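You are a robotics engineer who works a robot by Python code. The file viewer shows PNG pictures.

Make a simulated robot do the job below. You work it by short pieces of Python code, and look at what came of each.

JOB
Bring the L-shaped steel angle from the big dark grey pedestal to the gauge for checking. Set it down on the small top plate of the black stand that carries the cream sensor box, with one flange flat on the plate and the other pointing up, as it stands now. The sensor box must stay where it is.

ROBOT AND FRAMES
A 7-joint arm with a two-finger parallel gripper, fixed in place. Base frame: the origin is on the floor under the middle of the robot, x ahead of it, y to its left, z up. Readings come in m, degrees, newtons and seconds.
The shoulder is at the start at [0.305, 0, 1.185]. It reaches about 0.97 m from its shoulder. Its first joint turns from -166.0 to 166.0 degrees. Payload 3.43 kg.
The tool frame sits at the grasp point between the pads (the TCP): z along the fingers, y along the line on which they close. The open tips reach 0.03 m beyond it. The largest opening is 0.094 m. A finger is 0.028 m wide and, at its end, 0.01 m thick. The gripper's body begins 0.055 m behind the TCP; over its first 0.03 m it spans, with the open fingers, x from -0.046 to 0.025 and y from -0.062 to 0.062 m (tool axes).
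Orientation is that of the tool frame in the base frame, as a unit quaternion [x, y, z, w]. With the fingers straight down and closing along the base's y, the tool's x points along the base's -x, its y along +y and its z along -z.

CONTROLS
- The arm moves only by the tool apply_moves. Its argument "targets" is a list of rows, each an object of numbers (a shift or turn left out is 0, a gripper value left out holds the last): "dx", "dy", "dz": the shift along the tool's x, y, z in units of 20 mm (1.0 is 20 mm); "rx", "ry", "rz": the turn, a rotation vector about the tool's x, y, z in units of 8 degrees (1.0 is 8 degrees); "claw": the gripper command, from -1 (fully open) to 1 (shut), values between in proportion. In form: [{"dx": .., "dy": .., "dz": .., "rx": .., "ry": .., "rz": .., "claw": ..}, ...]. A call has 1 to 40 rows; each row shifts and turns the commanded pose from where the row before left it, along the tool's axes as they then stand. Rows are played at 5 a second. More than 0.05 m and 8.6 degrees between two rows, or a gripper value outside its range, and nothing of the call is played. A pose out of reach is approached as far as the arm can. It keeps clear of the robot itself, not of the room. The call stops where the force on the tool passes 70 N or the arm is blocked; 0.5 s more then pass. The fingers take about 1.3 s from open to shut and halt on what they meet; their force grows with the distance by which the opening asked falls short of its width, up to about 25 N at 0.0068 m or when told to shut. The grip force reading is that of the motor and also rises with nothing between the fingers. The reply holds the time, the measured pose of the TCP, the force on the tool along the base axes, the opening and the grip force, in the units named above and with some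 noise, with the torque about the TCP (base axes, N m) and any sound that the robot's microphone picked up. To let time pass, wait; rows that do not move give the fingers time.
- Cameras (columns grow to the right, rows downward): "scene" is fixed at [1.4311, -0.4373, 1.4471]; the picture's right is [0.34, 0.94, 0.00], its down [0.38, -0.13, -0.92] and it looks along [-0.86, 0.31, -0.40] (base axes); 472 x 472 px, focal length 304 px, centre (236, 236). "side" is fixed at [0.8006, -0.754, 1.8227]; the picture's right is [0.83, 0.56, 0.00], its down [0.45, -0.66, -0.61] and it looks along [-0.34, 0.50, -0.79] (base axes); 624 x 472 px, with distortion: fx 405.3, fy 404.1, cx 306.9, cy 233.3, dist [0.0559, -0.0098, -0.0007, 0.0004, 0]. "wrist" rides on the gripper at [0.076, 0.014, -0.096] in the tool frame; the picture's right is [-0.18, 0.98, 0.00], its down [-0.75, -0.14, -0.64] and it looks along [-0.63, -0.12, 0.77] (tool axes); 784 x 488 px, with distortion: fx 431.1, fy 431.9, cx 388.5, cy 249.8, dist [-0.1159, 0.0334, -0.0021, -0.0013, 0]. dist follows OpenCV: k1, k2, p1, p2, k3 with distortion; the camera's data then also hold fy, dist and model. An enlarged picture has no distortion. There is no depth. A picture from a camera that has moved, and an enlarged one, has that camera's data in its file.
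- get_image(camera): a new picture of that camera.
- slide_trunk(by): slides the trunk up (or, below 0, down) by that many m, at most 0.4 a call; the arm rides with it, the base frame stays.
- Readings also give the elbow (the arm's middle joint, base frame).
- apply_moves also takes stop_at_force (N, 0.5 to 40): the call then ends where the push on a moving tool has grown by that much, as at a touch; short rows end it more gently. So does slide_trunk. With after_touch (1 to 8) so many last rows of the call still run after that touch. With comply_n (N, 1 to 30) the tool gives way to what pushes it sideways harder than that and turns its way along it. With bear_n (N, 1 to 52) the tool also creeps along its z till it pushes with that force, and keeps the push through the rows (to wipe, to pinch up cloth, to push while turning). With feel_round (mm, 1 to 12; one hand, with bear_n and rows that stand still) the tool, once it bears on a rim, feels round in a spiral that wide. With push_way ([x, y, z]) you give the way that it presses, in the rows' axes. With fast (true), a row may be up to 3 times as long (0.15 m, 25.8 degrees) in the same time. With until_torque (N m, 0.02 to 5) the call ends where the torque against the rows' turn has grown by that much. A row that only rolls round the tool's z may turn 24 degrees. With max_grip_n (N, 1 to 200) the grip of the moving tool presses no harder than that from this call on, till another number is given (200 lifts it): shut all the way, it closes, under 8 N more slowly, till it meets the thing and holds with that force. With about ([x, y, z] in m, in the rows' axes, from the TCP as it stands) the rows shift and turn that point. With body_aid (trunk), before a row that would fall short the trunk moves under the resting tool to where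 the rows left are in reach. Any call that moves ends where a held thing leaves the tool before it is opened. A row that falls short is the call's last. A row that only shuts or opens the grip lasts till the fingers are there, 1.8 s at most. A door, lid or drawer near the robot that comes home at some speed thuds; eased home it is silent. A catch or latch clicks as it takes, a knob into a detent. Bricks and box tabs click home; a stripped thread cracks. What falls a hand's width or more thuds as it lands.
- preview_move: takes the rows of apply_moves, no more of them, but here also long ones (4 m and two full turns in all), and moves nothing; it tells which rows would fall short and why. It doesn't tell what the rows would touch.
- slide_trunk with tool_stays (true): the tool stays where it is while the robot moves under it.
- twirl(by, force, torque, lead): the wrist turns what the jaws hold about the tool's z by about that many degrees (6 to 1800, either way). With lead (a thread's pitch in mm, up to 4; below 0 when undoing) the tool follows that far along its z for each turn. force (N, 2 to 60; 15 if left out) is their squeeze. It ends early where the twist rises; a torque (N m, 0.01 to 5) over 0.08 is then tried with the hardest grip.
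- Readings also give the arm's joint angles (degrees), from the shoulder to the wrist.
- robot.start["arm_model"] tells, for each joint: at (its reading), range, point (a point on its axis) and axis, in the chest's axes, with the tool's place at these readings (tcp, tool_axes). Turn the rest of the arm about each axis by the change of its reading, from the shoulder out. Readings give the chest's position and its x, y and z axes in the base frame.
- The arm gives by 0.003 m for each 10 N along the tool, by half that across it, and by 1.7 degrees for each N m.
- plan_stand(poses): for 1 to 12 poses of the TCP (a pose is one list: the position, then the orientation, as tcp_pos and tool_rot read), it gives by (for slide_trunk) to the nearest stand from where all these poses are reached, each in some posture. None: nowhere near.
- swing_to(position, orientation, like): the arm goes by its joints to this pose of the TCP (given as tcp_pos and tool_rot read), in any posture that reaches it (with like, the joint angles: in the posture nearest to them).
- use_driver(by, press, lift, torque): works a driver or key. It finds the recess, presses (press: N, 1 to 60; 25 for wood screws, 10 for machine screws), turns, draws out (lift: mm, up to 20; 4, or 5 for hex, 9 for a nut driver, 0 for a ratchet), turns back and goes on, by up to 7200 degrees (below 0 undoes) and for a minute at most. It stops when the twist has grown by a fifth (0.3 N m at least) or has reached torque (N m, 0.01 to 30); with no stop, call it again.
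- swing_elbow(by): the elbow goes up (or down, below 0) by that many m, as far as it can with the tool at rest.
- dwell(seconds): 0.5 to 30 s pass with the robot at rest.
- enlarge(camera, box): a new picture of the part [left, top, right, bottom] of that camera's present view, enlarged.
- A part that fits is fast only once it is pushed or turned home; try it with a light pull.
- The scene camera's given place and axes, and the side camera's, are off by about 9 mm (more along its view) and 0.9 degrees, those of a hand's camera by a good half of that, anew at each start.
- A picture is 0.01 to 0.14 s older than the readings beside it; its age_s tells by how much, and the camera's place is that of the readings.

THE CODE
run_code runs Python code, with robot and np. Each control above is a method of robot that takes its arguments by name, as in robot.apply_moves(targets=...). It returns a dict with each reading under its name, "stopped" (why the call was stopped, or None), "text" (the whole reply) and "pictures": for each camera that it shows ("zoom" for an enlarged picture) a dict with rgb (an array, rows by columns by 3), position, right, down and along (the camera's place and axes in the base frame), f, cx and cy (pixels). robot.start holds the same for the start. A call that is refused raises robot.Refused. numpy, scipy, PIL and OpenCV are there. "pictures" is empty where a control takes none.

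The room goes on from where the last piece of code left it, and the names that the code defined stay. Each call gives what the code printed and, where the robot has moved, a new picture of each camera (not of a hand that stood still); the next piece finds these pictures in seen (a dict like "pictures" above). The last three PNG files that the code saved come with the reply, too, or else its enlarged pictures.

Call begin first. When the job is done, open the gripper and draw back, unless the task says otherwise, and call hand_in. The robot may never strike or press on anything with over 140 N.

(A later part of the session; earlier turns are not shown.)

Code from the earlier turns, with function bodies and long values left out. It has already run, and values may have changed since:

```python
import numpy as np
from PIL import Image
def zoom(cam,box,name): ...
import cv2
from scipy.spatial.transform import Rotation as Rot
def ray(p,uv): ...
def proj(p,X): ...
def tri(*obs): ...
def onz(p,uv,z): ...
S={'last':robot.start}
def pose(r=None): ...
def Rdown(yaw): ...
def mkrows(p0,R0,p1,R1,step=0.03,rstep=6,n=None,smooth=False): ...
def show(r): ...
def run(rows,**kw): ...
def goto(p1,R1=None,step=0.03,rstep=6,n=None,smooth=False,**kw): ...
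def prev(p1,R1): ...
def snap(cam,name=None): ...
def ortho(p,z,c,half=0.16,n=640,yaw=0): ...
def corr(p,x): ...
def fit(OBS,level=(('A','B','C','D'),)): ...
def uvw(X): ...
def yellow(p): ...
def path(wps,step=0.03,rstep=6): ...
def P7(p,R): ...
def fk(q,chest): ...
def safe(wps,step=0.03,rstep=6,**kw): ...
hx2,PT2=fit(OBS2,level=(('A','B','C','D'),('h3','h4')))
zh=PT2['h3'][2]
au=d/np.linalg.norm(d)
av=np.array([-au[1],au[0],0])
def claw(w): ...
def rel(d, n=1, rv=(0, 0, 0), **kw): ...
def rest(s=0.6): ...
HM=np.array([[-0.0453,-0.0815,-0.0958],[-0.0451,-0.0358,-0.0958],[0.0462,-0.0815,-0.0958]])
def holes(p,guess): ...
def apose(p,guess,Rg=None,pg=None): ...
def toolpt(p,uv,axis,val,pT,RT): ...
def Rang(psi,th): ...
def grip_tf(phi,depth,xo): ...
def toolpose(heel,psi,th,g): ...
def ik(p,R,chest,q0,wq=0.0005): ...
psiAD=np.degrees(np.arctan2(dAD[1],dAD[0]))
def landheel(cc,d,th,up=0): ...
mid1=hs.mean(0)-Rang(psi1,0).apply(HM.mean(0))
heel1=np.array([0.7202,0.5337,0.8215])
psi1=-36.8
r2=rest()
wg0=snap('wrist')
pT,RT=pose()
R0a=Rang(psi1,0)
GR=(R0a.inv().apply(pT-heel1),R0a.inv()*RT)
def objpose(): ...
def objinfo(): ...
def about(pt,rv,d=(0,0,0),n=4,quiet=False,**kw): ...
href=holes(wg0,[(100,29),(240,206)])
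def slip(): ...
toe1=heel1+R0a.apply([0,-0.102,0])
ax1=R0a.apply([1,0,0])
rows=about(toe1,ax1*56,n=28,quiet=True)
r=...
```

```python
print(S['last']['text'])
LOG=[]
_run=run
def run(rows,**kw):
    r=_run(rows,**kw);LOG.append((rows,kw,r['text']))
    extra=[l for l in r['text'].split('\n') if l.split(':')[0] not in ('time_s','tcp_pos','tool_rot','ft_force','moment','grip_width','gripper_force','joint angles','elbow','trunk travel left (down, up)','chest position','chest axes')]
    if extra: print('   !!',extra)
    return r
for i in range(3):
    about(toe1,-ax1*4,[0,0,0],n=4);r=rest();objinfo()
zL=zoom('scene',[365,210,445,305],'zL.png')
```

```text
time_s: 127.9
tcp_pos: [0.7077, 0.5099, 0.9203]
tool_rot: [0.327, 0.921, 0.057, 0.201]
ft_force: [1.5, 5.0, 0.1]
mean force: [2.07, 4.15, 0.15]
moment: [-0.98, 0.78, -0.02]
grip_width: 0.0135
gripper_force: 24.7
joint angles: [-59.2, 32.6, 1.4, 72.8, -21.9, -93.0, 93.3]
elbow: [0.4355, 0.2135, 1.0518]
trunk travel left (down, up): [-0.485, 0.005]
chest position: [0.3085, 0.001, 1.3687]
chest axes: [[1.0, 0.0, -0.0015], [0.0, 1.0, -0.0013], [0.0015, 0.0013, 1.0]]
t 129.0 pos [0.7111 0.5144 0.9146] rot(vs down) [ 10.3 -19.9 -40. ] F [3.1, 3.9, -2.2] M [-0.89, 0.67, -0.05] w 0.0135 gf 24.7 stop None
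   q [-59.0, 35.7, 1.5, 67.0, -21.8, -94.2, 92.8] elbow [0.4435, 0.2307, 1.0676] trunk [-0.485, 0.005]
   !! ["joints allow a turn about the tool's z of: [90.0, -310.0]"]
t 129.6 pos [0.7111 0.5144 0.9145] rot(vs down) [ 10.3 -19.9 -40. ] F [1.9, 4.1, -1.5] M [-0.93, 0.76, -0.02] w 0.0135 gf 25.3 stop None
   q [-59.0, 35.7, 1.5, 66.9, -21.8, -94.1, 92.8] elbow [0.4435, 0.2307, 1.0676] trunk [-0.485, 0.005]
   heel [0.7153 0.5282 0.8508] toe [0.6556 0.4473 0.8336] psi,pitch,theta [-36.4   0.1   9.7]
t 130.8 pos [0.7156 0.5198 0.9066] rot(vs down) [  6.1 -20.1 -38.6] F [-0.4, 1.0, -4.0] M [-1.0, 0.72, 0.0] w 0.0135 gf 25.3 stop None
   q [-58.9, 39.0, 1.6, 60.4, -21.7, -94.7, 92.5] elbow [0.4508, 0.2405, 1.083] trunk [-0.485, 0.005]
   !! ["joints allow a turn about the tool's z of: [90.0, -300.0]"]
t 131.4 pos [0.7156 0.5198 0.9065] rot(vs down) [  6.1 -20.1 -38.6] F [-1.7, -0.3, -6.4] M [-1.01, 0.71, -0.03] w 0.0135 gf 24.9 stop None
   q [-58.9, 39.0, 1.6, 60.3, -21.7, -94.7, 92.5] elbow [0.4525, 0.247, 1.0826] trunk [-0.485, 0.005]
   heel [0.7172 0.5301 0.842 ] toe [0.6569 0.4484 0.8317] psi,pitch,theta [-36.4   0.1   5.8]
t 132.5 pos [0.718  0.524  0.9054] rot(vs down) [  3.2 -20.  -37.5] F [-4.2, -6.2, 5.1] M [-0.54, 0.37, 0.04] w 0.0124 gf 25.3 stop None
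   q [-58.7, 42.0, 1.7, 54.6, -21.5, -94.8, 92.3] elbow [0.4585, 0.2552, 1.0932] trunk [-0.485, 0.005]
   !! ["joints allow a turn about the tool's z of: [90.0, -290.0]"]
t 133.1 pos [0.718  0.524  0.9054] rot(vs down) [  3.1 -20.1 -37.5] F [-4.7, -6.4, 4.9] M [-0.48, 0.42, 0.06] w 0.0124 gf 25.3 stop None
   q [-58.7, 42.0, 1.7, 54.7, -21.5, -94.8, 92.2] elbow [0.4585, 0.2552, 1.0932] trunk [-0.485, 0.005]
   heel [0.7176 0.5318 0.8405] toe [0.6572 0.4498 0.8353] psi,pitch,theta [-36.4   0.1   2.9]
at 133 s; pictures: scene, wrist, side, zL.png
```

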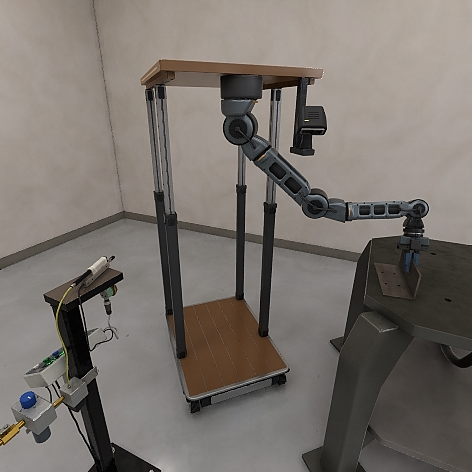

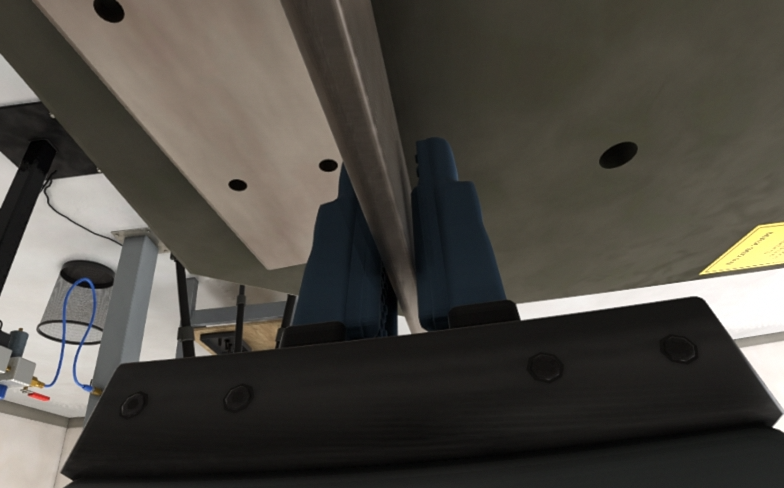

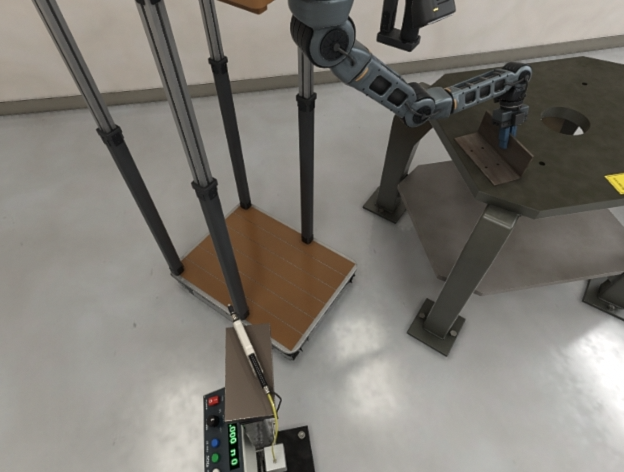

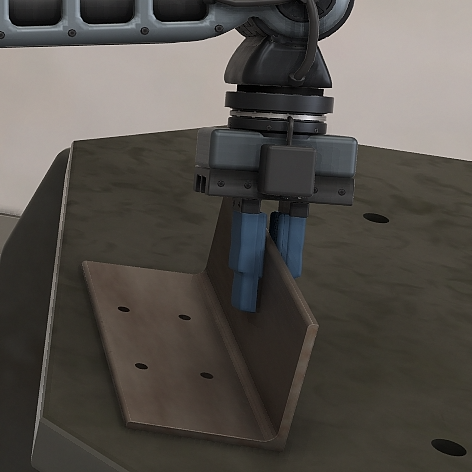

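```python
def run(rows,**kw):
    r=_run(rows,**kw);LOG.append((rows,kw,r['text']))
    extra=[l for l in r['text'].split('\n') if l.split(':')[0] not in ('time_s','tcp_pos','tool_rot','ft_force','moment','grip_width','gripper_force','joint angles','elbow','trunk travel left (down, up)','chest position','chest axes','mean force') and not l.startswith('joints allow')]
    if extra: print('   !!',extra)
    return r
run([dict(claw=claw(0.032))]);rest()
safe([toolpose(heel1-0.003*av,psi1,0,grip_tf(0,0.0,0.0))],0.005,3);rest()
w=snap('wrist');uv=holes(w,[(200,43),(302,20),(271,216)])
cw=corr(w,hx2);hs=np.array([onz(cw,u,zh) for u in uv]);print(uv,np.linalg.norm(hs[2]-hs[0]),np.linalg.norm(hs[1]-hs[0]))
d=hs[2]-hs[0];psi2=np.degrees(np.arctan2(d[1],d[0]));print('psi',psi2)
mid2=hs.mean(0)-Rang(psi2,0).apply(HM.mean(0));print('mid2',mid2,mid2-mid1)
```

```text
t 134.7 pos [0.7181 0.525  0.9071] rot(vs down) [  1.7 -20.3 -37.1] F [0.0, 0.2, -0.3] M [-0.01, 0.02, -0.01] w 0.0322 gf 0.0 stop None
   q [-58.7, 42.9, 1.7, 53.3, -21.6, -95.5, 92.2] elbow [0.4649, 0.2576, 1.1007] trunk [-0.485, 0.005]
t 135.3 pos [0.7179 0.5248 0.9067] rot(vs down) [  1.7 -20.3 -37.1] F [0.6, 0.6, -0.1] M [-0.03, -0.02, -0.01] w 0.0322 gf 0.1 stop None
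   q [-58.7, 42.8, 1.6, 53.4, -21.6, -95.4, 92.2] elbow [0.4638, 0.2574, 1.1051] trunk [-0.485, 0.005]
7 every row is in reach
t 137.2 pos [0.7164 0.5295 0.9199] rot(vs down) [  2.3   0.4 -36.6] F [-0.3, -0.5, 0.1] M [-0.01, -0.01, 0.03] w 0.0322 gf 0.0 stop None
   q [-56.9, 43.0, 10.0, 57.7, -6.4, -97.9, 84.9] elbow [0.4735, 0.2511, 1.1024] trunk [-0.485, 0.005]
t 137.8 pos [0.7165 0.5294 0.9197] rot(vs down) [  2.3   0.3 -36.6] F [-0.4, 0.1, 0.7] M [-0.04, 0.02, 0.0] w 0.0322 gf 0.0 stop None
   q [-56.9, 43.0, 10.0, 57.7, -6.4, -97.9, 84.9] elbow [0.4735, 0.2511, 1.1024] trunk [-0.485, 0.005]
[[182.4425  56.2069]
 [285.4324  30.6178]
 [286.2226 225.2908]] 0.09402533557294585 0.045725839773957964
psi -27.14864195307101
mid2 [0.7122 0.5396 0.9235] [-0.0069  0.0069  0.    ]
at 138 s; pictures: scene, wrist, side
```

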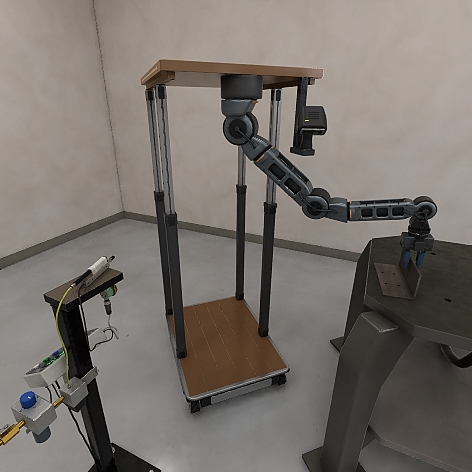

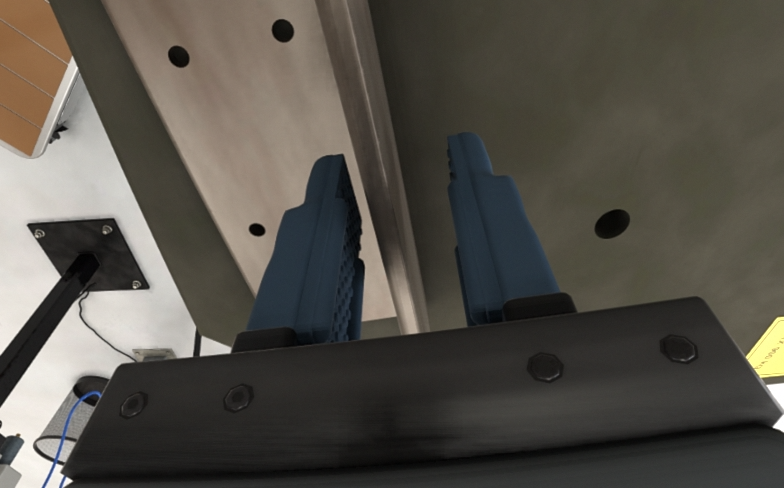

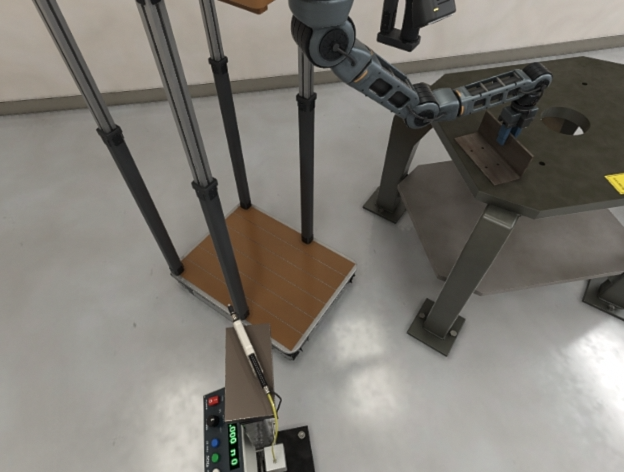

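```python
uv=holes(w,[(178,56),(283,30),(257,229)])
def meas(w,uv):
    cw=corr(w,hx2);hs=np.array([onz(cw,u,zh) for u in uv])
    d=hs[2]-hs[0];psi=np.degrees(np.arctan2(d[1],d[0]))
    m=hs.mean(0)-Rang(psi,0).apply(HM.mean(0));print(uv.ravel().round(1),np.linalg.norm(d).round(4),'psi',psi,'mid',m,'vs mid1',np.array([(m-mid1)@au,(m-mid1)@av]));return psi,m
psi2,mid2=meas(w,uv)
safe([toolpose(heel1-0.002*av,psi1,0,grip_tf(0,0.0,0.0))],0.005,1);rest(1.5)
w=snap('wrist');uv=holes(w,proj(corr(w,hx2),mid2+Rang(psi2,0).apply(HM)));psi2,mid2=meas(w,uv)
```

```text
[178.3  56.1 282.3  30.3 256.6 229.4] 0.0925 psi -36.30108537298831 mid [0.7157 0.5271 0.9235] vs mid1 [ 0.0006 -0.0066]
3 every row is in reach
t 138.6 pos [0.7175 0.5301 0.9231] rot(vs down) [ -0.1  -0.5 -36.7] F [0.2, 0.4, 0.2] M [-0.01, 0.04, 0.01] w 0.0322 gf 0.0 stop None
   q [-56.6, 44.9, 9.6, 54.7, -7.3, -99.1, 85.4] elbow [0.4805, 0.2562, 1.1101] trunk [-0.485, 0.005]
t 140.1 pos [0.7173 0.5299 0.9226] rot(vs down) [ -0.1  -0.5 -36.7] F [0.3, -0.8, 0.2] M [0.04, 0.02, 0.0] w 0.0322 gf 0.1 stop None
   q [-56.6, 44.9, 9.7, 54.7, -7.3, -99.1, 85.4] elbow [0.4805, 0.2562, 1.1101] trunk [-0.485, 0.005]
[188.8  48.1 290.   23.4 264.5 219.1] 0.0926 psi -36.29719357175646 mid [0.7162 0.5265 0.9235] vs mid1 [ 0.0014 -0.0068]
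at 140 s; pictures: scene, wrist, side
```

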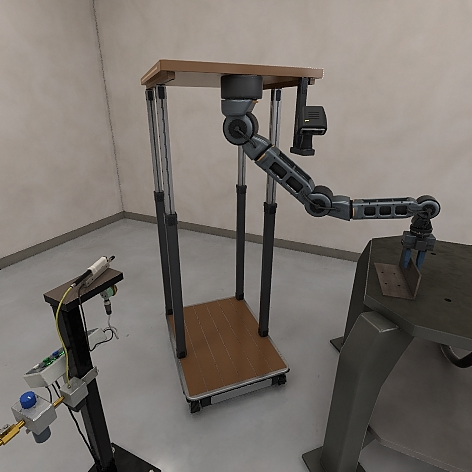

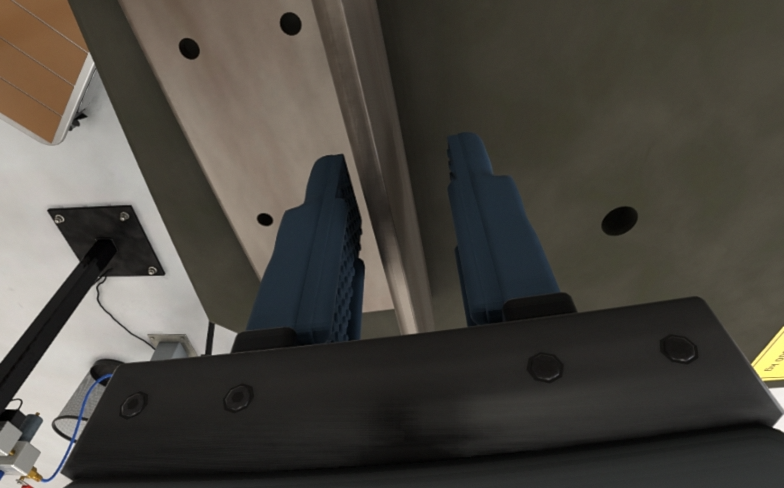

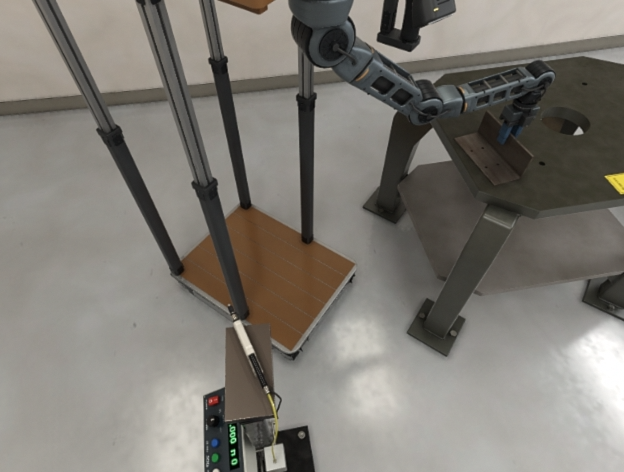

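```python
heel2=heel1+0.001*au-0.0067*av;psi2=-36.35
safe([toolpose(heel2,psi2,0,grip_tf(20,0.0,0.005))],0.005,3);rest()
safe([toolpose(heel2,psi2,0,grip_tf(20,0.024,0.005))],0.004,3,stop_at_force=5);rest()
r=safe([toolpose(heel2,psi2,0,grip_tf(20,0.037,0.005))],0.002,3,stop_at_force=3);r2=rest()
if r['stopped'] or r2['ft_force'][2]>2:
    rel([0,0,0.003],n=2);rest()
run([dict(claw=claw(0.018))]);run([dict(claw=1.0)]);r=rest(1.0)
print(toolpose(heel2,psi2,0,grip_tf(20,0.037,0.005))[0])
wg0=snap('wrist');href=holes(wg0,[(100,29),(240,206)]);S['huv']=href;print(href)
pT,RT=pose();R0a=Rang(psi2,0)
GR=(R0a.inv().apply(pT-heel2),R0a.inv()*RT);print(GR[0])
toe2=heel2+R0a.apply([0,-0.102,0]);ax2=R0a.apply([1,0,0])
```

```text
7 every row is in reach
t 142.0 pos [0.7186 0.5223 0.9247] rot(vs down) [ -0.3 -19.7 -36.5] F [0.1, 1.3, 0.2] M [-0.03, 0.04, -0.01] w 0.0322 gf 0.0 stop None
   q [-58.1, 44.0, 1.3, 54.2, -20.8, -99.1, 90.6] elbow [0.4665, 0.2599, 1.1052] trunk [-0.485, 0.005]
t 142.6 pos [0.7198 0.52   0.9249] rot(vs down) [ -0.3 -19.6 -36.6] F [0.9, 0.0, 0.3] M [0.01, -0.01, 0.0] w 0.0322 gf 0.1 stop None
   q [-58.0, 43.8, 1.3, 54.5, -20.8, -99.2, 90.6] elbow [0.4678, 0.2619, 1.107] trunk [-0.485, 0.005]
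7 every row is in reach
t 144.3 pos [0.7183 0.5248 0.8993] rot(vs down) [  0.2 -19.9 -36.2] F [-0.6, 0.3, 0.0] M [-0.01, -0.01, -0.02] w 0.0322 gf 0.0 stop None
   q [-58.2, 43.8, 1.1, 50.3, -20.9, -94.8, 92.0] elbow [0.4667, 0.2608, 1.1045] trunk [-0.485, 0.005]
t 144.9 pos [0.7183 0.5248 0.8997] rot(vs down) [  0.2 -19.9 -36.2] F [-0.5, 0.0, 0.5] M [-0.01, 0.0, 0.0] w 0.0322 gf 0.0 stop None
   q [-58.2, 43.8, 1.1, 50.4, -20.9, -94.9, 92.0] elbow [0.4667, 0.2608, 1.1045] trunk [-0.485, 0.005]
7 every row is in reach
t 147.1 pos [0.719  0.5219 0.8864] rot(vs down) [  0.2 -19.8 -36.2] F [0.7, -0.2, 1.5] M [0.05, 0.02, -0.01] w 0.0322 gf 0.0 stop stopped in row 7: the force on the tool changed by as much as was asked; the commanded pose now lies on the row's line, as far along as the tool got
   q [-58.0, 43.6, 1.2, 48.8, -20.8, -93.1, 92.4] elbow [0.4717, 0.2557, 1.1052] trunk [-0.485, 0.005]
   !! ["stopped in row 7: the force on the tool changed by as much as was asked; the commanded pose now lies on the row's line, as far along as the tool got"]
t 147.7 pos [0.7189 0.5219 0.8864] rot(vs down) [  0.1 -20.1 -36.1] F [-0.6, 0.2, -0.5] M [0.04, 0.01, 0.0] w 0.0322 gf 0.0 stop None
   q [-58.0, 43.6, 1.1, 48.8, -20.8, -93.1, 92.4] elbow [0.4693, 0.2607, 1.104] trunk [-0.485, 0.005]
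t 148.3 pos [0.7199 0.5196 0.888 ] rot(vs down) [  0.1 -20.1 -36.1] F [0.0, 0.8, -0.4] M [-0.02, 0.01, -0.01] w 0.0322 gf 0.0 stop None
   q [-58.0, 43.4, 1.1, 49.5, -20.8, -93.6, 92.2] elbow [0.4688, 0.2599, 1.1038] trunk [-0.485, 0.005]
t 148.9 pos [0.7198 0.5196 0.8877] rot(vs down) [  0.1 -20.1 -36.1] F [0.3, 0.2, -0.5] M [-0.01, -0.01, 0.01] w 0.0322 gf 0.0 stop None
   q [-58.0, 43.4, 1.1, 49.5, -20.8, -93.5, 92.2] elbow [0.4688, 0.2599, 1.1038] trunk [-0.485, 0.005]
t 149.7 pos [0.72   0.5199 0.8882] rot(vs down) [  0.  -20.  -36.5] F [0.1, -0.2, 0.3] M [0.02, 0.01, 0.01] w 0.0182 gf 0.0 stop None
   q [-58.0, 43.7, 1.2, 49.1, -20.8, -93.6, 92.4] elbow [0.4698, 0.256, 1.1078] trunk [-0.485, 0.005]
t 150.5 pos [0.7206 0.5225 0.8896] rot(vs down) [ -0.1 -20.  -36.5] F [1.9, 2.7, 0.5] M [0.01, 0.01, -0.02] w 0.0107 gf 24.7 stop None
   q [-58.1, 43.8, 1.2, 48.8, -20.8, -93.6, 92.5] elbow [0.4651, 0.2569, 1.1077] trunk [-0.485, 0.005]
t 151.5 pos [0.7206 0.5225 0.8896] rot(vs down) [ -0.1 -20.  -36.5] F [1.9, 2.8, 0.1] M [0.0, 0.01, -0.04] w 0.0107 gf 25.5 stop None
   q [-58.1, 43.8, 1.2, 48.8, -20.8, -93.6, 92.5] elbow [0.4651, 0.2569, 1.1077] trunk [-0.485, 0.005]
[0.7191 0.5222 0.8865]
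[[ 99.3218  19.9653]
 [238.8631 201.6964]]
[ 0.006  -0.0021  0.0681]
at 152 s; pictures: scene, wrist, side
```

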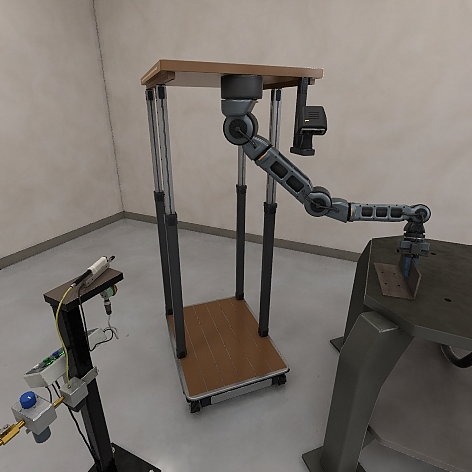

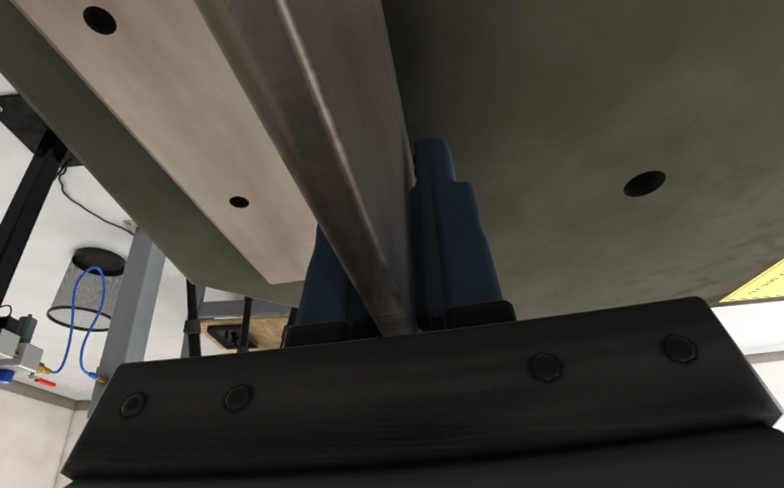

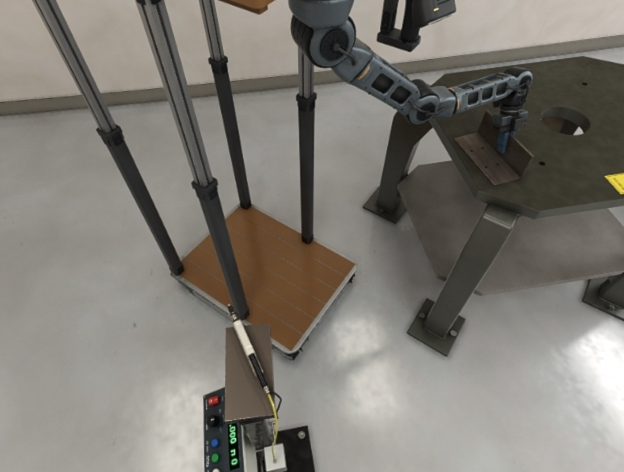

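```python
def ok(r): return r['gripper_force']>20 and r['grip_width']<0.013 and not r['stopped']
rel(np.array([0,0,0.002]),n=2);r=rest()
for i in range(5):
    dz=0 if i==0 else np.clip((r['ft_force'][2]+15)*0.00015,-0.001,0.001)
    r1=about(toe2,ax2*3,[0,0,dz],n=4);r=rest();objinfo();slip()
    if not(ok(r1) and ok(r)): break
```

```text
t 152.2 pos [0.7206 0.5225 0.8896] rot(vs down) [ -0.1 -20.  -36.5] F [0.2, 2.3, -7.2] M [0.07, -0.07, -0.01] w 0.0107 gf 24.9 stop None
   q [-58.0, 43.8, 1.2, 48.9, -20.8, -93.6, 92.5] elbow [0.4686, 0.262, 1.1072] trunk [-0.485, 0.005]
t 152.8 pos [0.7206 0.5225 0.8896] rot(vs down) [ -0.1 -20.  -36.5] F [-1.0, 2.9, -6.0] M [0.03, -0.03, -0.03] w 0.0107 gf 25.2 stop None
   q [-58.0, 43.8, 1.2, 48.9, -20.8, -93.7, 92.5] elbow [0.4686, 0.262, 1.1072] trunk [-0.485, 0.005]
t 153.9 pos [0.7177 0.516  0.892 ] rot(vs down) [  2.1 -20.  -37.5] F [-0.2, 0.8, -12.5] M [-0.41, 0.24, -0.23] w 0.0107 gf 25.5 stop None
   q [-58.1, 41.2, 1.1, 54.1, -21.0, -94.3, 92.5] elbow [0.4634, 0.2528, 1.0909] trunk [-0.485, 0.005]
t 154.5 pos [0.7177 0.5161 0.8919] rot(vs down) [  2.  -20.  -37.3] F [-1.3, -0.5, -13.6] M [-0.43, 0.28, -0.24] w 0.0107 gf 24.9 stop None
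   q [-58.1, 41.3, 1.1, 54.0, -21.0, -94.3, 92.4] elbow [0.4631, 0.2509, 1.0963] trunk [-0.485, 0.005]
   heel [0.7155 0.5233 0.8239] toe [0.6549 0.4413 0.8204] psi,pitch,theta [-36.5   0.    2. ]
   holes [-0.5 -0.  -0.5  0. ]
t 155.7 pos [0.7143 0.5143 0.896 ] rot(vs down) [  5.5 -19.8 -38.4] F [0.7, -0.3, -15.3] M [-0.3, 0.23, -0.14] w 0.0107 gf 25.5 stop None
   q [-58.2, 38.4, 1.0, 60.0, -21.0, -94.2, 92.4] elbow [0.4551, 0.2377, 1.0785] trunk [-0.485, 0.005]
t 156.3 pos [0.7144 0.5144 0.8958] rot(vs down) [  5.4 -19.9 -38.4] F [0.6, -0.9, -13.5] M [-0.41, 0.41, 0.01] w 0.0107 gf 24.7 stop None
   q [-58.2, 38.5, 1.0, 59.8, -21.0, -94.2, 92.5] elbow [0.4535, 0.2385, 1.0773] trunk [-0.485, 0.005]
   heel [0.7143 0.5246 0.8282] toe [0.654  0.4429 0.819 ] psi,pitch,theta [-36.4   0.1   5.1]
   holes [-0.6  0.4 -0.3  0.2]
t 157.3 pos [0.7144 0.512  0.9019] rot(vs down) [  8.5 -19.9 -39.4] F [-1.4, -0.5, -11.6] M [-0.48, 0.51, 0.0] w 0.0107 gf 25.2 stop None
   q [-58.3, 36.0, 1.0, 64.7, -21.2, -93.7, 92.7] elbow [0.4454, 0.2272, 1.0664] trunk [-0.485, 0.005]
t 157.9 pos [0.7145 0.5121 0.9017] rot(vs down) [  8.4 -19.8 -39.4] F [-0.4, 0.7, -12.0] M [-0.48, 0.4, 0.03] w 0.0107 gf 24.6 stop None
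   q [-58.3, 36.1, 1.0, 64.5, -21.2, -93.7, 92.7] elbow [0.4495, 0.2304, 1.0704] trunk [-0.485, 0.005]
   heel [0.7165 0.5249 0.8345] toe [0.6566 0.4436 0.8204] psi,pitch,theta [-36.4  -0.    8. ]
   holes [-0.6  0.7 -0.2  0.3]
t 159.0 pos [0.7106 0.5079 0.9071] rot(vs down) [ 11.9 -19.6 -40.5] F [-1.0, 2.3, -10.2] M [-0.41, 0.34, 0.03] w 0.0107 gf 25.0 stop None
   q [-58.4, 33.6, 0.9, 69.3, -21.3, -92.9, 93.1] elbow [0.4393, 0.2182, 1.0555] trunk [-0.485, 0.005]
t 159.6 pos [0.7107 0.508  0.9069] rot(vs down) [ 11.7 -19.5 -40.5] F [0.9, 3.0, -11.4] M [-0.53, 0.13, -0.03] w 0.0107 gf 24.6 stop None
   q [-58.4, 33.7, 0.9, 69.2, -21.3, -93.0, 93.1] elbow [0.4416, 0.2168, 1.0579] trunk [-0.485, 0.005]
   heel [0.7147 0.5238 0.8405] toe [0.6553 0.4433 0.8209] psi,pitch,theta [-36.4   0.1  11.1]
   holes [-0.6  0.5 -0.1  0.1]
t 160.7 pos [0.7092 0.5043 0.9099] rot(vs down) [ 15.  -19.4 -41.7] F [2.7, 2.0, -11.9] M [-0.3, 0.34, 0.05] w 0.0107 gf 25.3 stop None
   q [-58.5, 31.3, 0.8, 73.5, -21.5, -92.0, 93.6] elbow [0.4314, 0.2094, 1.0492] trunk [-0.485, 0.005]
t 161.3 pos [0.7092 0.5043 0.9098] rot(vs down) [ 14.9 -19.3 -41.6] F [2.5, 1.7, -11.6] M [-0.37, 0.15, 0.02] w 0.0107 gf 25.0 stop None
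   q [-58.5, 31.4, 0.8, 73.5, -21.5, -92.0, 93.6] elbow [0.4333, 0.2081, 1.0455] trunk [-0.485, 0.005]
   heel [0.7154 0.5228 0.8443] toe [0.6565 0.4433 0.8194] psi,pitch,theta [-36.5   0.   14.1]
   holes [-0.4  0.3  0.  -0.2]
at 161 s; pictures: scene, wrist, side
```

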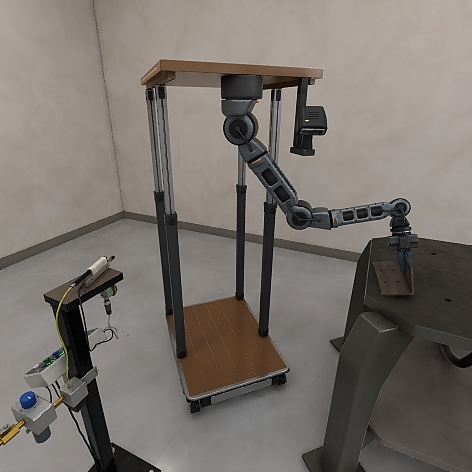

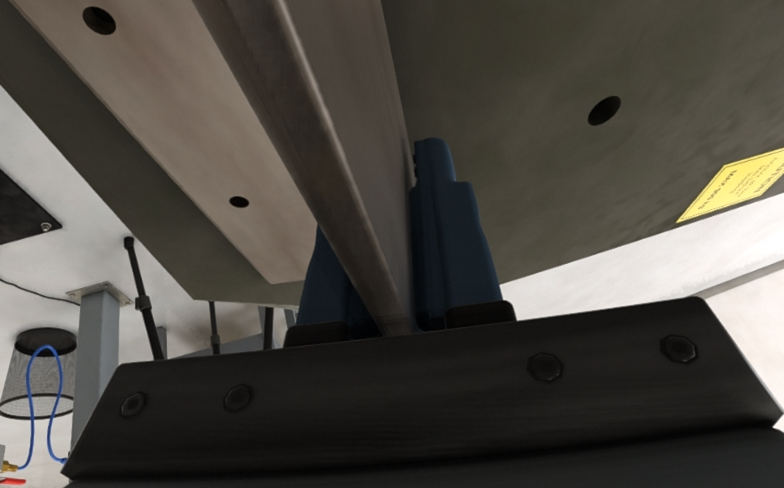

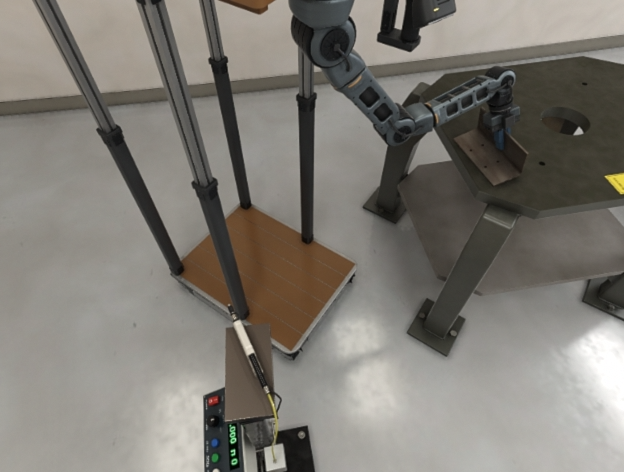

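```python
for i in range(10):
    dz=np.clip((r['ft_force'][2]+14)*0.00015,-0.001,0.001)
    r1=about(toe2,ax2*4,[0,0,dz],n=5);r=rest();objinfo();slip()
    if not(ok(r1) and ok(r)): break
zL=zoom('scene',[335,200,445,310],'zL.png')
```

```text
t 162.6 pos [0.7047 0.4996 0.9173] rot(vs down) [ 19.4 -19.1 -43. ] F [-0.4, 3.4, -12.6] M [-0.33, 0.16, 0.0] w 0.0107 gf 25.1 stop None
   q [-58.6, 28.3, 0.6, 78.9, -21.7, -90.4, 94.4] elbow [0.4229, 0.1908, 1.0348] trunk [-0.485, 0.005]
t 163.2 pos [0.7048 0.4997 0.9172] rot(vs down) [ 19.2 -19.1 -42.9] F [0.6, 1.8, -12.6] M [-0.26, 0.35, 0.02] w 0.0107 gf 25.1 stop None
   q [-58.6, 28.3, 0.6, 78.8, -21.7, -90.4, 94.4] elbow [0.4229, 0.1908, 1.0348] trunk [-0.485, 0.005]
   heel [0.7138 0.5219 0.8531] toe [0.6564 0.4438 0.8214] psi,pitch,theta [-36.3  -0.1  18.1]
   holes [-0.6 -0.1 -0.2 -0.4]
t 164.5 pos [0.7011 0.4941 0.9216] rot(vs down) [ 23.2 -18.5 -44.5] F [-0.9, 1.5, -13.5] M [-0.45, 0.15, -0.05] w 0.0107 gf 25.3 stop None
   q [-58.6, 25.6, 0.5, 83.2, -22.1, -88.6, 95.4] elbow [0.4124, 0.1795, 1.0235] trunk [-0.485, 0.005]
t 165.1 pos [0.7012 0.4942 0.9216] rot(vs down) [ 23.2 -18.5 -44.5] F [-1.3, 1.5, -12.7] M [-0.38, 0.34, 0.06] w 0.0107 gf 24.5 stop None
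   q [-58.6, 25.7, 0.5, 83.1, -22.1, -88.6, 95.4] elbow [0.4124, 0.1795, 1.0235] trunk [-0.485, 0.005]
   heel [0.7128 0.5198 0.8592] toe [0.6564 0.4439 0.821 ] psi,pitch,theta [-36.6  -0.   22. ]
   holes [-0.9 -0.2 -0.4 -0.6]
t 166.5 pos [0.6962 0.4879 0.9267] rot(vs down) [ 27.8 -18.1 -45.9] F [1.9, 1.9, -9.5] M [-0.44, 0.2, -0.07] w 0.0107 gf 25.2 stop None
   q [-58.7, 22.6, 0.3, 87.7, -22.5, -86.0, 96.5] elbow [0.4061, 0.1632, 1.0113] trunk [-0.485, 0.005]
t 167.1 pos [0.6963 0.488  0.9266] rot(vs down) [ 27.6 -18.  -45.8] F [1.0, 1.1, -9.6] M [-0.36, 0.36, 0.1] w 0.0107 gf 24.7 stop None
   q [-58.7, 22.7, 0.3, 87.6, -22.5, -86.1, 96.4] elbow [0.4019, 0.1644, 1.0153] trunk [-0.485, 0.005]
   heel [0.7107 0.5171 0.8664] toe [0.6563 0.4436 0.8213] psi,pitch,theta [-36.6  -0.2  26.2]
   holes [-0.9 -0.2 -0.3 -0.7]
t 168.3 pos [0.6921 0.4822 0.9295] rot(vs down) [ 31.7 -17.2 -47.1] F [1.7, -0.3, -13.4] M [-0.26, 0.4, 0.12] w 0.0107 gf 25.0 stop None
   q [-58.8, 20.1, 0.2, 91.3, -22.9, -83.5, 97.6] elbow [0.395, 0.1489, 1.0065] trunk [-0.485, 0.005]
t 168.9 pos [0.6921 0.4824 0.9294] rot(vs down) [ 31.7 -17.2 -47.1] F [1.5, -1.6, -13.7] M [-0.38, 0.26, 0.05] w 0.0107 gf 24.7 stop None
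   q [-58.8, 20.1, 0.2, 91.2, -22.9, -83.6, 97.6] elbow [0.3975, 0.1529, 1.003] trunk [-0.485, 0.005]
   heel [0.7088 0.5149 0.8716] toe [0.6563 0.4441 0.8203] psi,pitch,theta [-36.6  -0.1  30.2]
   holes [-0.7 -0.2 -0.3 -0.7]
t 170.4 pos [0.6873 0.4751 0.9343] rot(vs down) [ 36.4 -16.5 -48.3] F [-1.1, 2.5, -11.9] M [-0.22, 0.19, 0.09] w 0.0107 gf 25.2 stop None
   q [-58.8, 17.0, -0.1, 95.2, -23.5, -80.1, 99.1] elbow [0.3848, 0.1354, 0.9942] trunk [-0.485, 0.005]
t 171.0 pos [0.6873 0.4751 0.9343] rot(vs down) [ 36.2 -16.5 -48.2] F [0.9, 1.9, -12.4] M [-0.36, 0.06, 0.03] w 0.0107 gf 24.7 stop None
   q [-58.8, 17.0, -0.1, 95.2, -23.5, -80.2, 99.0] elbow [0.3848, 0.1354, 0.9942] trunk [-0.485, 0.005]
   heel [0.7065 0.511  0.8794] toe [0.6568 0.4433 0.8215] psi,pitch,theta [-36.4  -0.2  34.6]
   holes [ 0.9  0.3 -0.2 -0.8]
t 172.3 pos [0.6835 0.4687 0.9373] rot(vs down) [ 40.2 -15.6 -49.3] F [-0.9, 2.4, -13.7] M [-0.31, 0.02, -0.1] w 0.0107 gf 24.2 stop None
   q [-58.8, 14.3, -0.2, 98.2, -24.2, -76.9, 100.5] elbow [0.3773, 0.1161, 0.99] trunk [-0.485, 0.005]
t 172.9 pos [0.6836 0.4686 0.9372] rot(vs down) [ 40.2 -15.7 -49.2] F [-1.3, 3.0, -11.3] M [-0.25, 0.19, -0.02] w 0.0107 gf 24.8 stop None
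   q [-58.8, 14.3, -0.2, 98.2, -24.1, -76.9, 100.5] elbow [0.3773, 0.1161, 0.99] trunk [-0.485, 0.005]
   heel [0.705  0.5075 0.8852] toe [0.6578 0.4431 0.8217] psi,pitch,theta [-36.4  -0.2  38.5]
   holes [ 2.4  0.5 -0.1 -0.7]
t 174.1 pos [0.6781 0.4627 0.9389] rot(vs down) [ 44.2 -14.7 -50.3] F [1.7, 0.1, -10.8] M [-0.33, 0.19, -0.04] w 0.0107 gf 25.1 stop None
   q [-58.9, 11.6, -0.4, 100.8, -25.0, -73.3, 102.3] elbow [0.3667, 0.1008, 0.9834] trunk [-0.485, 0.005]
t 174.7 pos [0.6781 0.4628 0.9388] rot(vs down) [ 44.2 -14.7 -50.3] F [2.3, -0.9, -11.5] M [-0.16, 0.51, 0.28] w 0.0107 gf 24.5 stop None
   q [-58.9, 11.7, -0.4, 100.8, -25.0, -73.4, 102.2] elbow [0.3674, 0.1024, 0.9815] trunk [-0.485, 0.005]
   heel [0.7016 0.5045 0.8899] toe [0.657  0.4438 0.8211] psi,pitch,theta [-36.4  -0.2  42.4]
   holes [ 3.9  0.2  0.9 -0.4]
t 176.2 pos [0.6737 0.4562 0.9413] rot(vs down) [ 48.3 -13.7 -51.4] F [0.3, 1.6, -15.2] M [-0.26, 0.08, 0.1] w 0.0107 gf 25.5 stop None
   q [-58.9, 8.8, -0.6, 103.2, -26.1, -69.3, 104.3] elbow [0.3535, 0.0883, 0.9761] trunk [-0.485, 0.005]
t 176.8 pos [0.6738 0.4563 0.9413] rot(vs down) [ 48.1 -13.6 -51.3] F [0.3, 1.1, -12.7] M [-0.44, -0.13, -0.09] w 0.0107 gf 24.3 stop None
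   q [-58.9, 8.9, -0.6, 103.2, -26.1, -69.4, 104.2] elbow [0.3549, 0.0851, 0.9814] trunk [-0.485, 0.005]
   heel [0.6992 0.5007 0.8959] toe [0.6574 0.4441 0.822 ] psi,pitch,theta [-36.5  -0.   46.4]
   holes [ 4.   0.2  1.3 -0.3]
t 178.0 pos [0.6691 0.4491 0.9421] rot(vs down) [ 52.  -12.8 -52. ] F [-1.3, 2.7, -10.7] M [-0.48, -0.04, -0.18] w 0.0107 gf 24.9 stop None
   q [-58.9, 6.3, -0.8, 105.0, -27.4, -65.3, 106.5] elbow [0.3448, 0.0719, 0.9742] trunk [-0.485, 0.005]
t 178.6 pos [0.6692 0.4491 0.9421] rot(vs down) [ 51.8 -12.7 -51.9] F [-2.1, 1.7, -10.5] M [-0.37, 0.11, 0.07] w 0.0107 gf 24.8 stop None
   q [-58.9, 6.3, -0.7, 105.0, -27.3, -65.4, 106.4] elbow [0.349, 0.0711, 0.9742] trunk [-0.485, 0.005]
   heel [0.6961 0.4958 0.9   ] toe [0.6576 0.443  0.8217] psi,pitch,theta [-36.2  -0.1  50.2]
   holes [ 4.3 -0.   1.7 -0.4]
t 179.9 pos [0.6623 0.4417 0.9431] rot(vs down) [ 56.  -11.4 -53. ] F [0.8, -0.7, -12.2] M [-0.44, -0.07, 0.03] w 0.0107 gf 25.2 stop None
   q [-59.0, 3.7, -0.9, 106.6, -29.1, -60.8, 109.3] elbow [0.3358, 0.0576, 0.9706] trunk [-0.485, 0.005]
t 180.5 pos [0.6621 0.4418 0.9431] rot(vs down) [ 55.9 -11.6 -53.2] F [1.8, -1.1, -10.5] M [-0.39, 0.19, 0.37] w 0.0107 gf 24.8 stop None
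   q [-59.0, 3.7, -1.0, 106.6, -29.4, -61.1, 109.6] elbow [0.3358, 0.0576, 0.9706] trunk [-0.485, 0.005]
   heel [0.691  0.4907 0.905 ] toe [0.6556 0.4428 0.8222] psi,pitch,theta [-36.6  -0.1  54.3]
   holes [ 4.5 -0.3  2.  -0.4]
at 181 s; pictures: scene, wrist, side, zL.png
```

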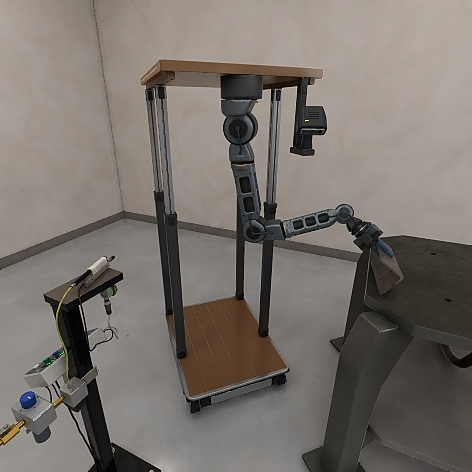

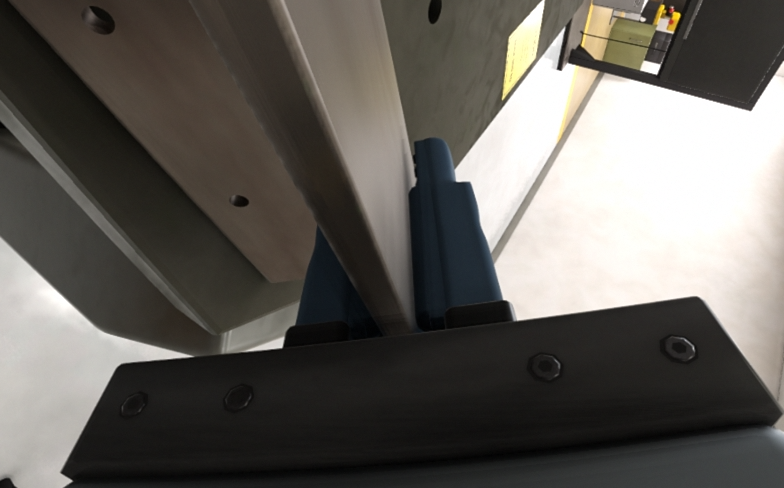

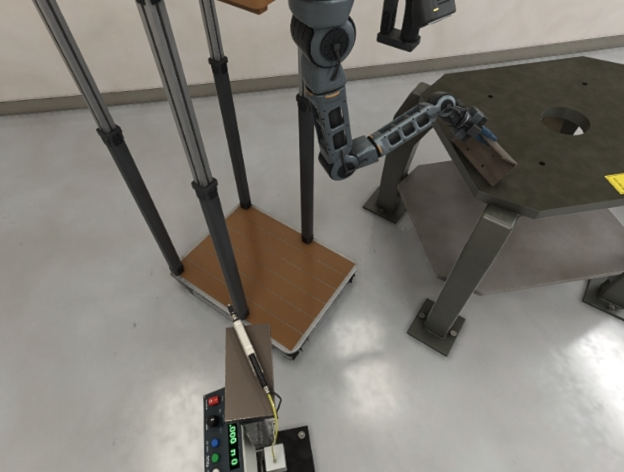

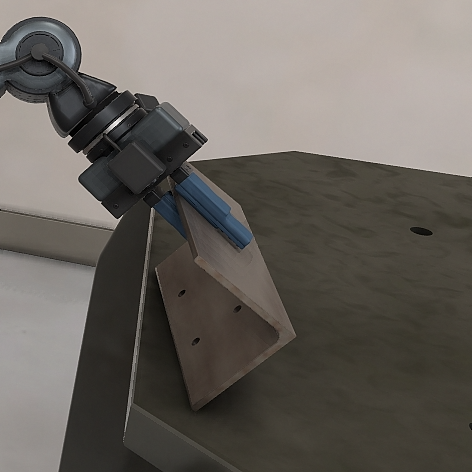

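```python
def edgepos(w):
    g=cv2.GaussianBlur(cv2.cvtColor(w['rgb'],cv2.COLOR_RGB2GRAY).astype(float),(0,0),1.0);out=[]
    for row,(a,b) in ((240,(300,345)),(265,(315,360))):
        d=np.abs(np.diff(g[row,a:b]));out.append(a+int(d.argmax()))
    return out
def mf(r):
    for l in r['text'].split('\n'):
        if l.startswith('mean force'): return np.array(eval(l.split(':')[1]))
    return np.array(r['ft_force'])
for i in range(4):
    r1=rel([0,0,0.003],n=3);r=rest(1.0);objinfo();print('   mean',mf(r))
    if not(ok(r1) and ok(r)): break
r=rest(5);print(mf(r));objinfo()
wl=snap('wrist')
def side_by_side(a,b,name='cmp.png'):
    f=lambda p:cv2.resize((255*(p['rgb'][0:345,60:520]/255.)**0.6).astype(np.uint8),None,fx=1.4,fy=1.4)
    Image.fromarray(np.hstack([f(a),f(b)])).save(name)
side_by_side(wg0,wl)
```

```text
t 181.3 pos [0.6624 0.4422 0.9431] rot(vs down) [ 55.8 -11.6 -53.3] F [-1.0, 0.1, -21.8] M [-0.43, 0.02, -0.05] w 0.0107 gf 24.9 stop None
   q [-59.0, 3.8, -1.0, 106.5, -29.3, -61.3, 109.5] elbow [0.3398, 0.0572, 0.9723] trunk [-0.485, 0.005]
t 182.3 pos [0.6637 0.4433 0.9437] rot(vs down) [ 56.  -11.4 -53.3] F [0.0, 0.2, -24.1] M [-0.36, 0.05, -0.01] w 0.0107 gf 25.6 stop None
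   q [-59.0, 3.8, -1.0, 106.5, -29.4, -60.9, 109.6] elbow [0.3398, 0.0572, 0.9723] trunk [-0.485, 0.005]
   heel [0.6927 0.4923 0.9058] toe [0.6573 0.4447 0.8228] psi,pitch,theta [-36.7  -0.   54.4]
   mean [ -0.3    0.17 -23.67]
t 183.2 pos [0.6642 0.4442 0.947 ] rot(vs down) [ 56.  -11.4 -53.3] F [0.0, 0.1, -23.7] M [-0.32, 0.04, 0.01] w 0.0107 gf 24.8 stop None
   q [-59.0, 3.9, -1.0, 106.9, -29.3, -61.4, 109.4] elbow [0.3398, 0.0572, 0.9723] trunk [-0.485, 0.005]
t 184.2 pos [0.6643 0.4442 0.9468] rot(vs down) [ 56.  -11.4 -53.3] F [-0.3, -1.0, -23.6] M [-0.34, 0.05, -0.02] w 0.0107 gf 25.7 stop None
   q [-59.0, 3.9, -1.0, 106.9, -29.3, -61.3, 109.5] elbow [0.3398, 0.0572, 0.9723] trunk [-0.485, 0.005]
   heel [0.6933 0.4932 0.9089] toe [0.6579 0.4456 0.8259] psi,pitch,theta [-36.7  -0.   54.4]
   mean [  0.12  -0.19 -24.31]
t 185.0 pos [0.6642 0.4426 0.9504] rot(vs down) [ 56.  -11.4 -53.3] F [0.5, 0.1, -24.3] M [-0.37, 0.07, -0.02] w 0.0107 gf 24.8 stop None
   q [-59.0, 4.0, -1.0, 107.2, -29.2, -61.7, 109.2] elbow [0.3396, 0.0577, 0.9731] trunk [-0.485, 0.005]
t 186.0 pos [0.6641 0.4427 0.9503] rot(vs down) [ 56.  -11.4 -53.3] F [0.6, 0.1, -24.2] M [-0.36, 0.03, -0.02] w 0.0107 gf 25.2 stop None
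   q [-59.0, 4.0, -1.0, 107.2, -29.2, -61.7, 109.2] elbow [0.3396, 0.0577, 0.9731] trunk [-0.485, 0.005]
   heel [0.6931 0.4917 0.9124] toe [0.6577 0.4441 0.8294] psi,pitch,theta [-36.7  -0.   54.4]
   mean [ -0.01   0.01 -24.53]
t 187.0 pos [0.6624 0.4421 0.9565] rot(vs down) [ 56.  -11.4 -53.3] F [-0.4, -1.6, -21.7] M [-0.33, 0.16, 0.06] w 0.0107 gf 24.5 stop None
   q [-59.0, 4.0, -1.1, 108.4, -28.9, -62.8, 108.6] elbow [0.3396, 0.0577, 0.9731] trunk [-0.485, 0.005]
t 188.0 pos [0.6622 0.4422 0.9565] rot(vs down) [ 56.4 -11.1 -53.2] F [-1.0, -0.6, -24.7] M [-0.37, 0.03, -0.02] w 0.0107 gf 24.8 stop None
   q [-59.0, 3.9, -1.2, 108.3, -29.0, -62.5, 108.9] elbow [0.3384, 0.0567, 0.9699] trunk [-0.485, 0.005]
   heel [0.6912 0.4915 0.919 ] toe [0.656  0.4445 0.8356] psi,pitch,theta [-36.6   0.2  54.8]
   mean [ -0.15   0.06 -24.37]
t 193.0 pos [0.6619 0.4423 0.9566] rot(vs down) [ 56.6 -11.2 -53.2] F [-0.8, 0.7, -24.4] M [-0.37, 0.01, -0.02] w 0.0107 gf 25.0 stop None
   q [-59.0, 3.8, -1.2, 108.4, -29.2, -62.2, 109.1] elbow [0.3364, 0.0566, 0.9707] trunk [-0.485, 0.005]
[  0.     0.04 -24.4 ]
   heel [0.691  0.4917 0.9193] toe [0.6561 0.4447 0.8357] psi,pitch,theta [-36.5   0.   55. ]
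at 193 s; pictures: scene, wrist, side, cmp.png
```

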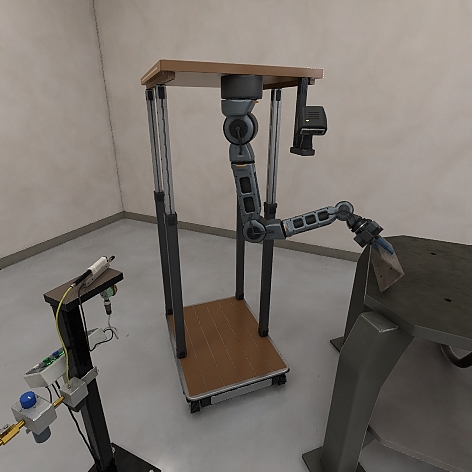

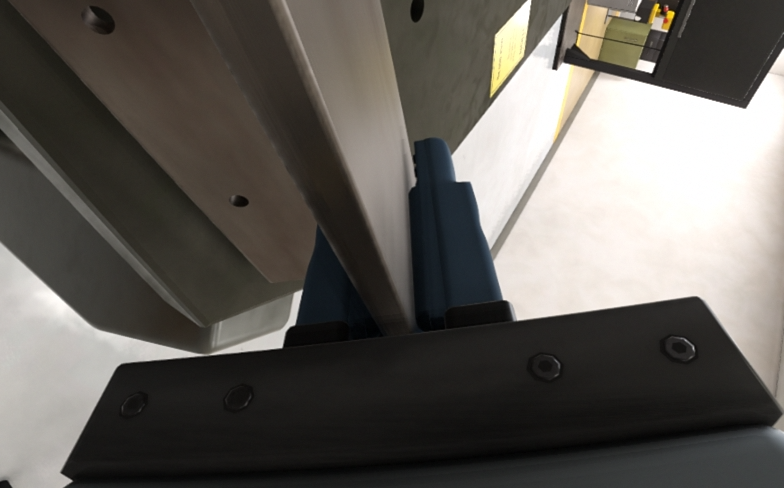

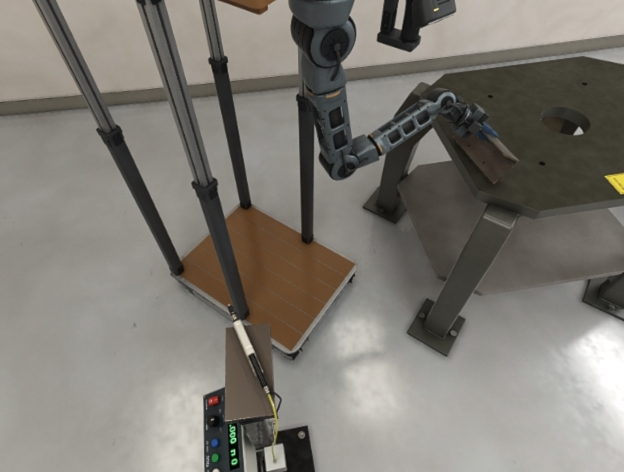

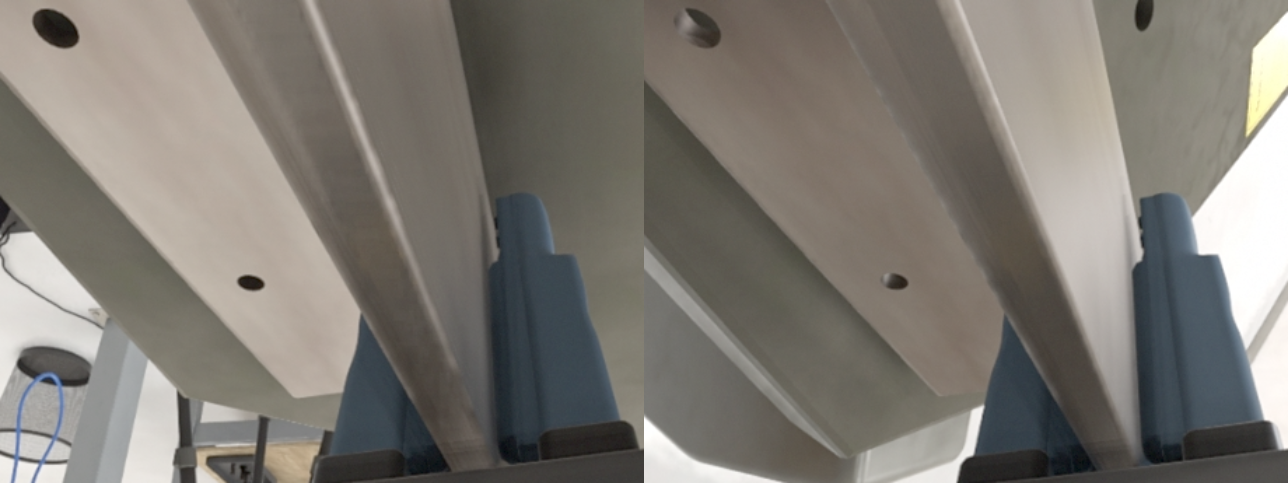

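```python
def camat(p,R):
    q=dict(wg0);pT0,RT0=pT,RT
    Rc=RT0.inv().apply(np.stack([wg0['right'],wg0['down'],wg0['along']]));oc=RT0.inv().apply(wg0['position']-pT0)
    q['position']=np.array(p)+R.apply(oc);q['right'],q['down'],q['along']=R.apply(Rc);return corr(q,hx2)
c1=camat([0.4686,-0.6532,1.1296],Rdown(34.7));c2=camat([0.8789,-0.2009,1.1002],Rdown(-29.7))
print('post fitting',tri((c1,(115,170)),(c2,(111,287))))
print('post top',tri((c1,(55,255)),(c2,(88,372))),tri((c1,(14,215)),(c2,(72,335))))
print('knob',tri((c1,(258,97)),(c2,(3,158))))
def tp(heel,psi,th):
    R=Rang(psi,th);return np.array(heel,float)+R.apply(GR[0]),R*GR[1]
W1=[tp([0.70,0.485,0.96],-36.5,55),tp([0.92,0.20,1.0],-36.5,55),tp([0.95,-0.1,1.08],-40,55)]
rows=path(W1,0.03);print(len(rows),robot.preview_move(targets=rows)['text'])
W2=W1+[tp([0.78,-0.43,1.10],-45,55),tp(landheel(0.165,0.022,50,0.14),psiAD,50)]
rows=path(W2,0.05);print(len(rows),robot.preview_move(targets=rows)['text'])
print(robot.plan_stand(poses=[P7(*tp(landheel(0.165,0.022,50,0.14),psiAD,50)),P7(*tp(landheel(0.165,0.022,48),psiAD,48)),P7(*tp(landheel(0.165,0.022,0),psiAD,0))])['text'])
```

```text
post fitting (array([ 0.9069, -0.975 ,  0.5993]), [0.0008, 0.0008])
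post top (array([ 0.9534, -0.9778,  0.7765]), [0.0008, 0.0008]) (array([ 0.9146, -1.0374,  0.7258]), [0.0295, 0.0295])
knob (array([ 0.6575, -0.7672,  0.6614]), [0.001, 0.001])
26 every row is in reach
31 every row is in reach
by: None
at 193 s; pictures: scene, wrist, side
```

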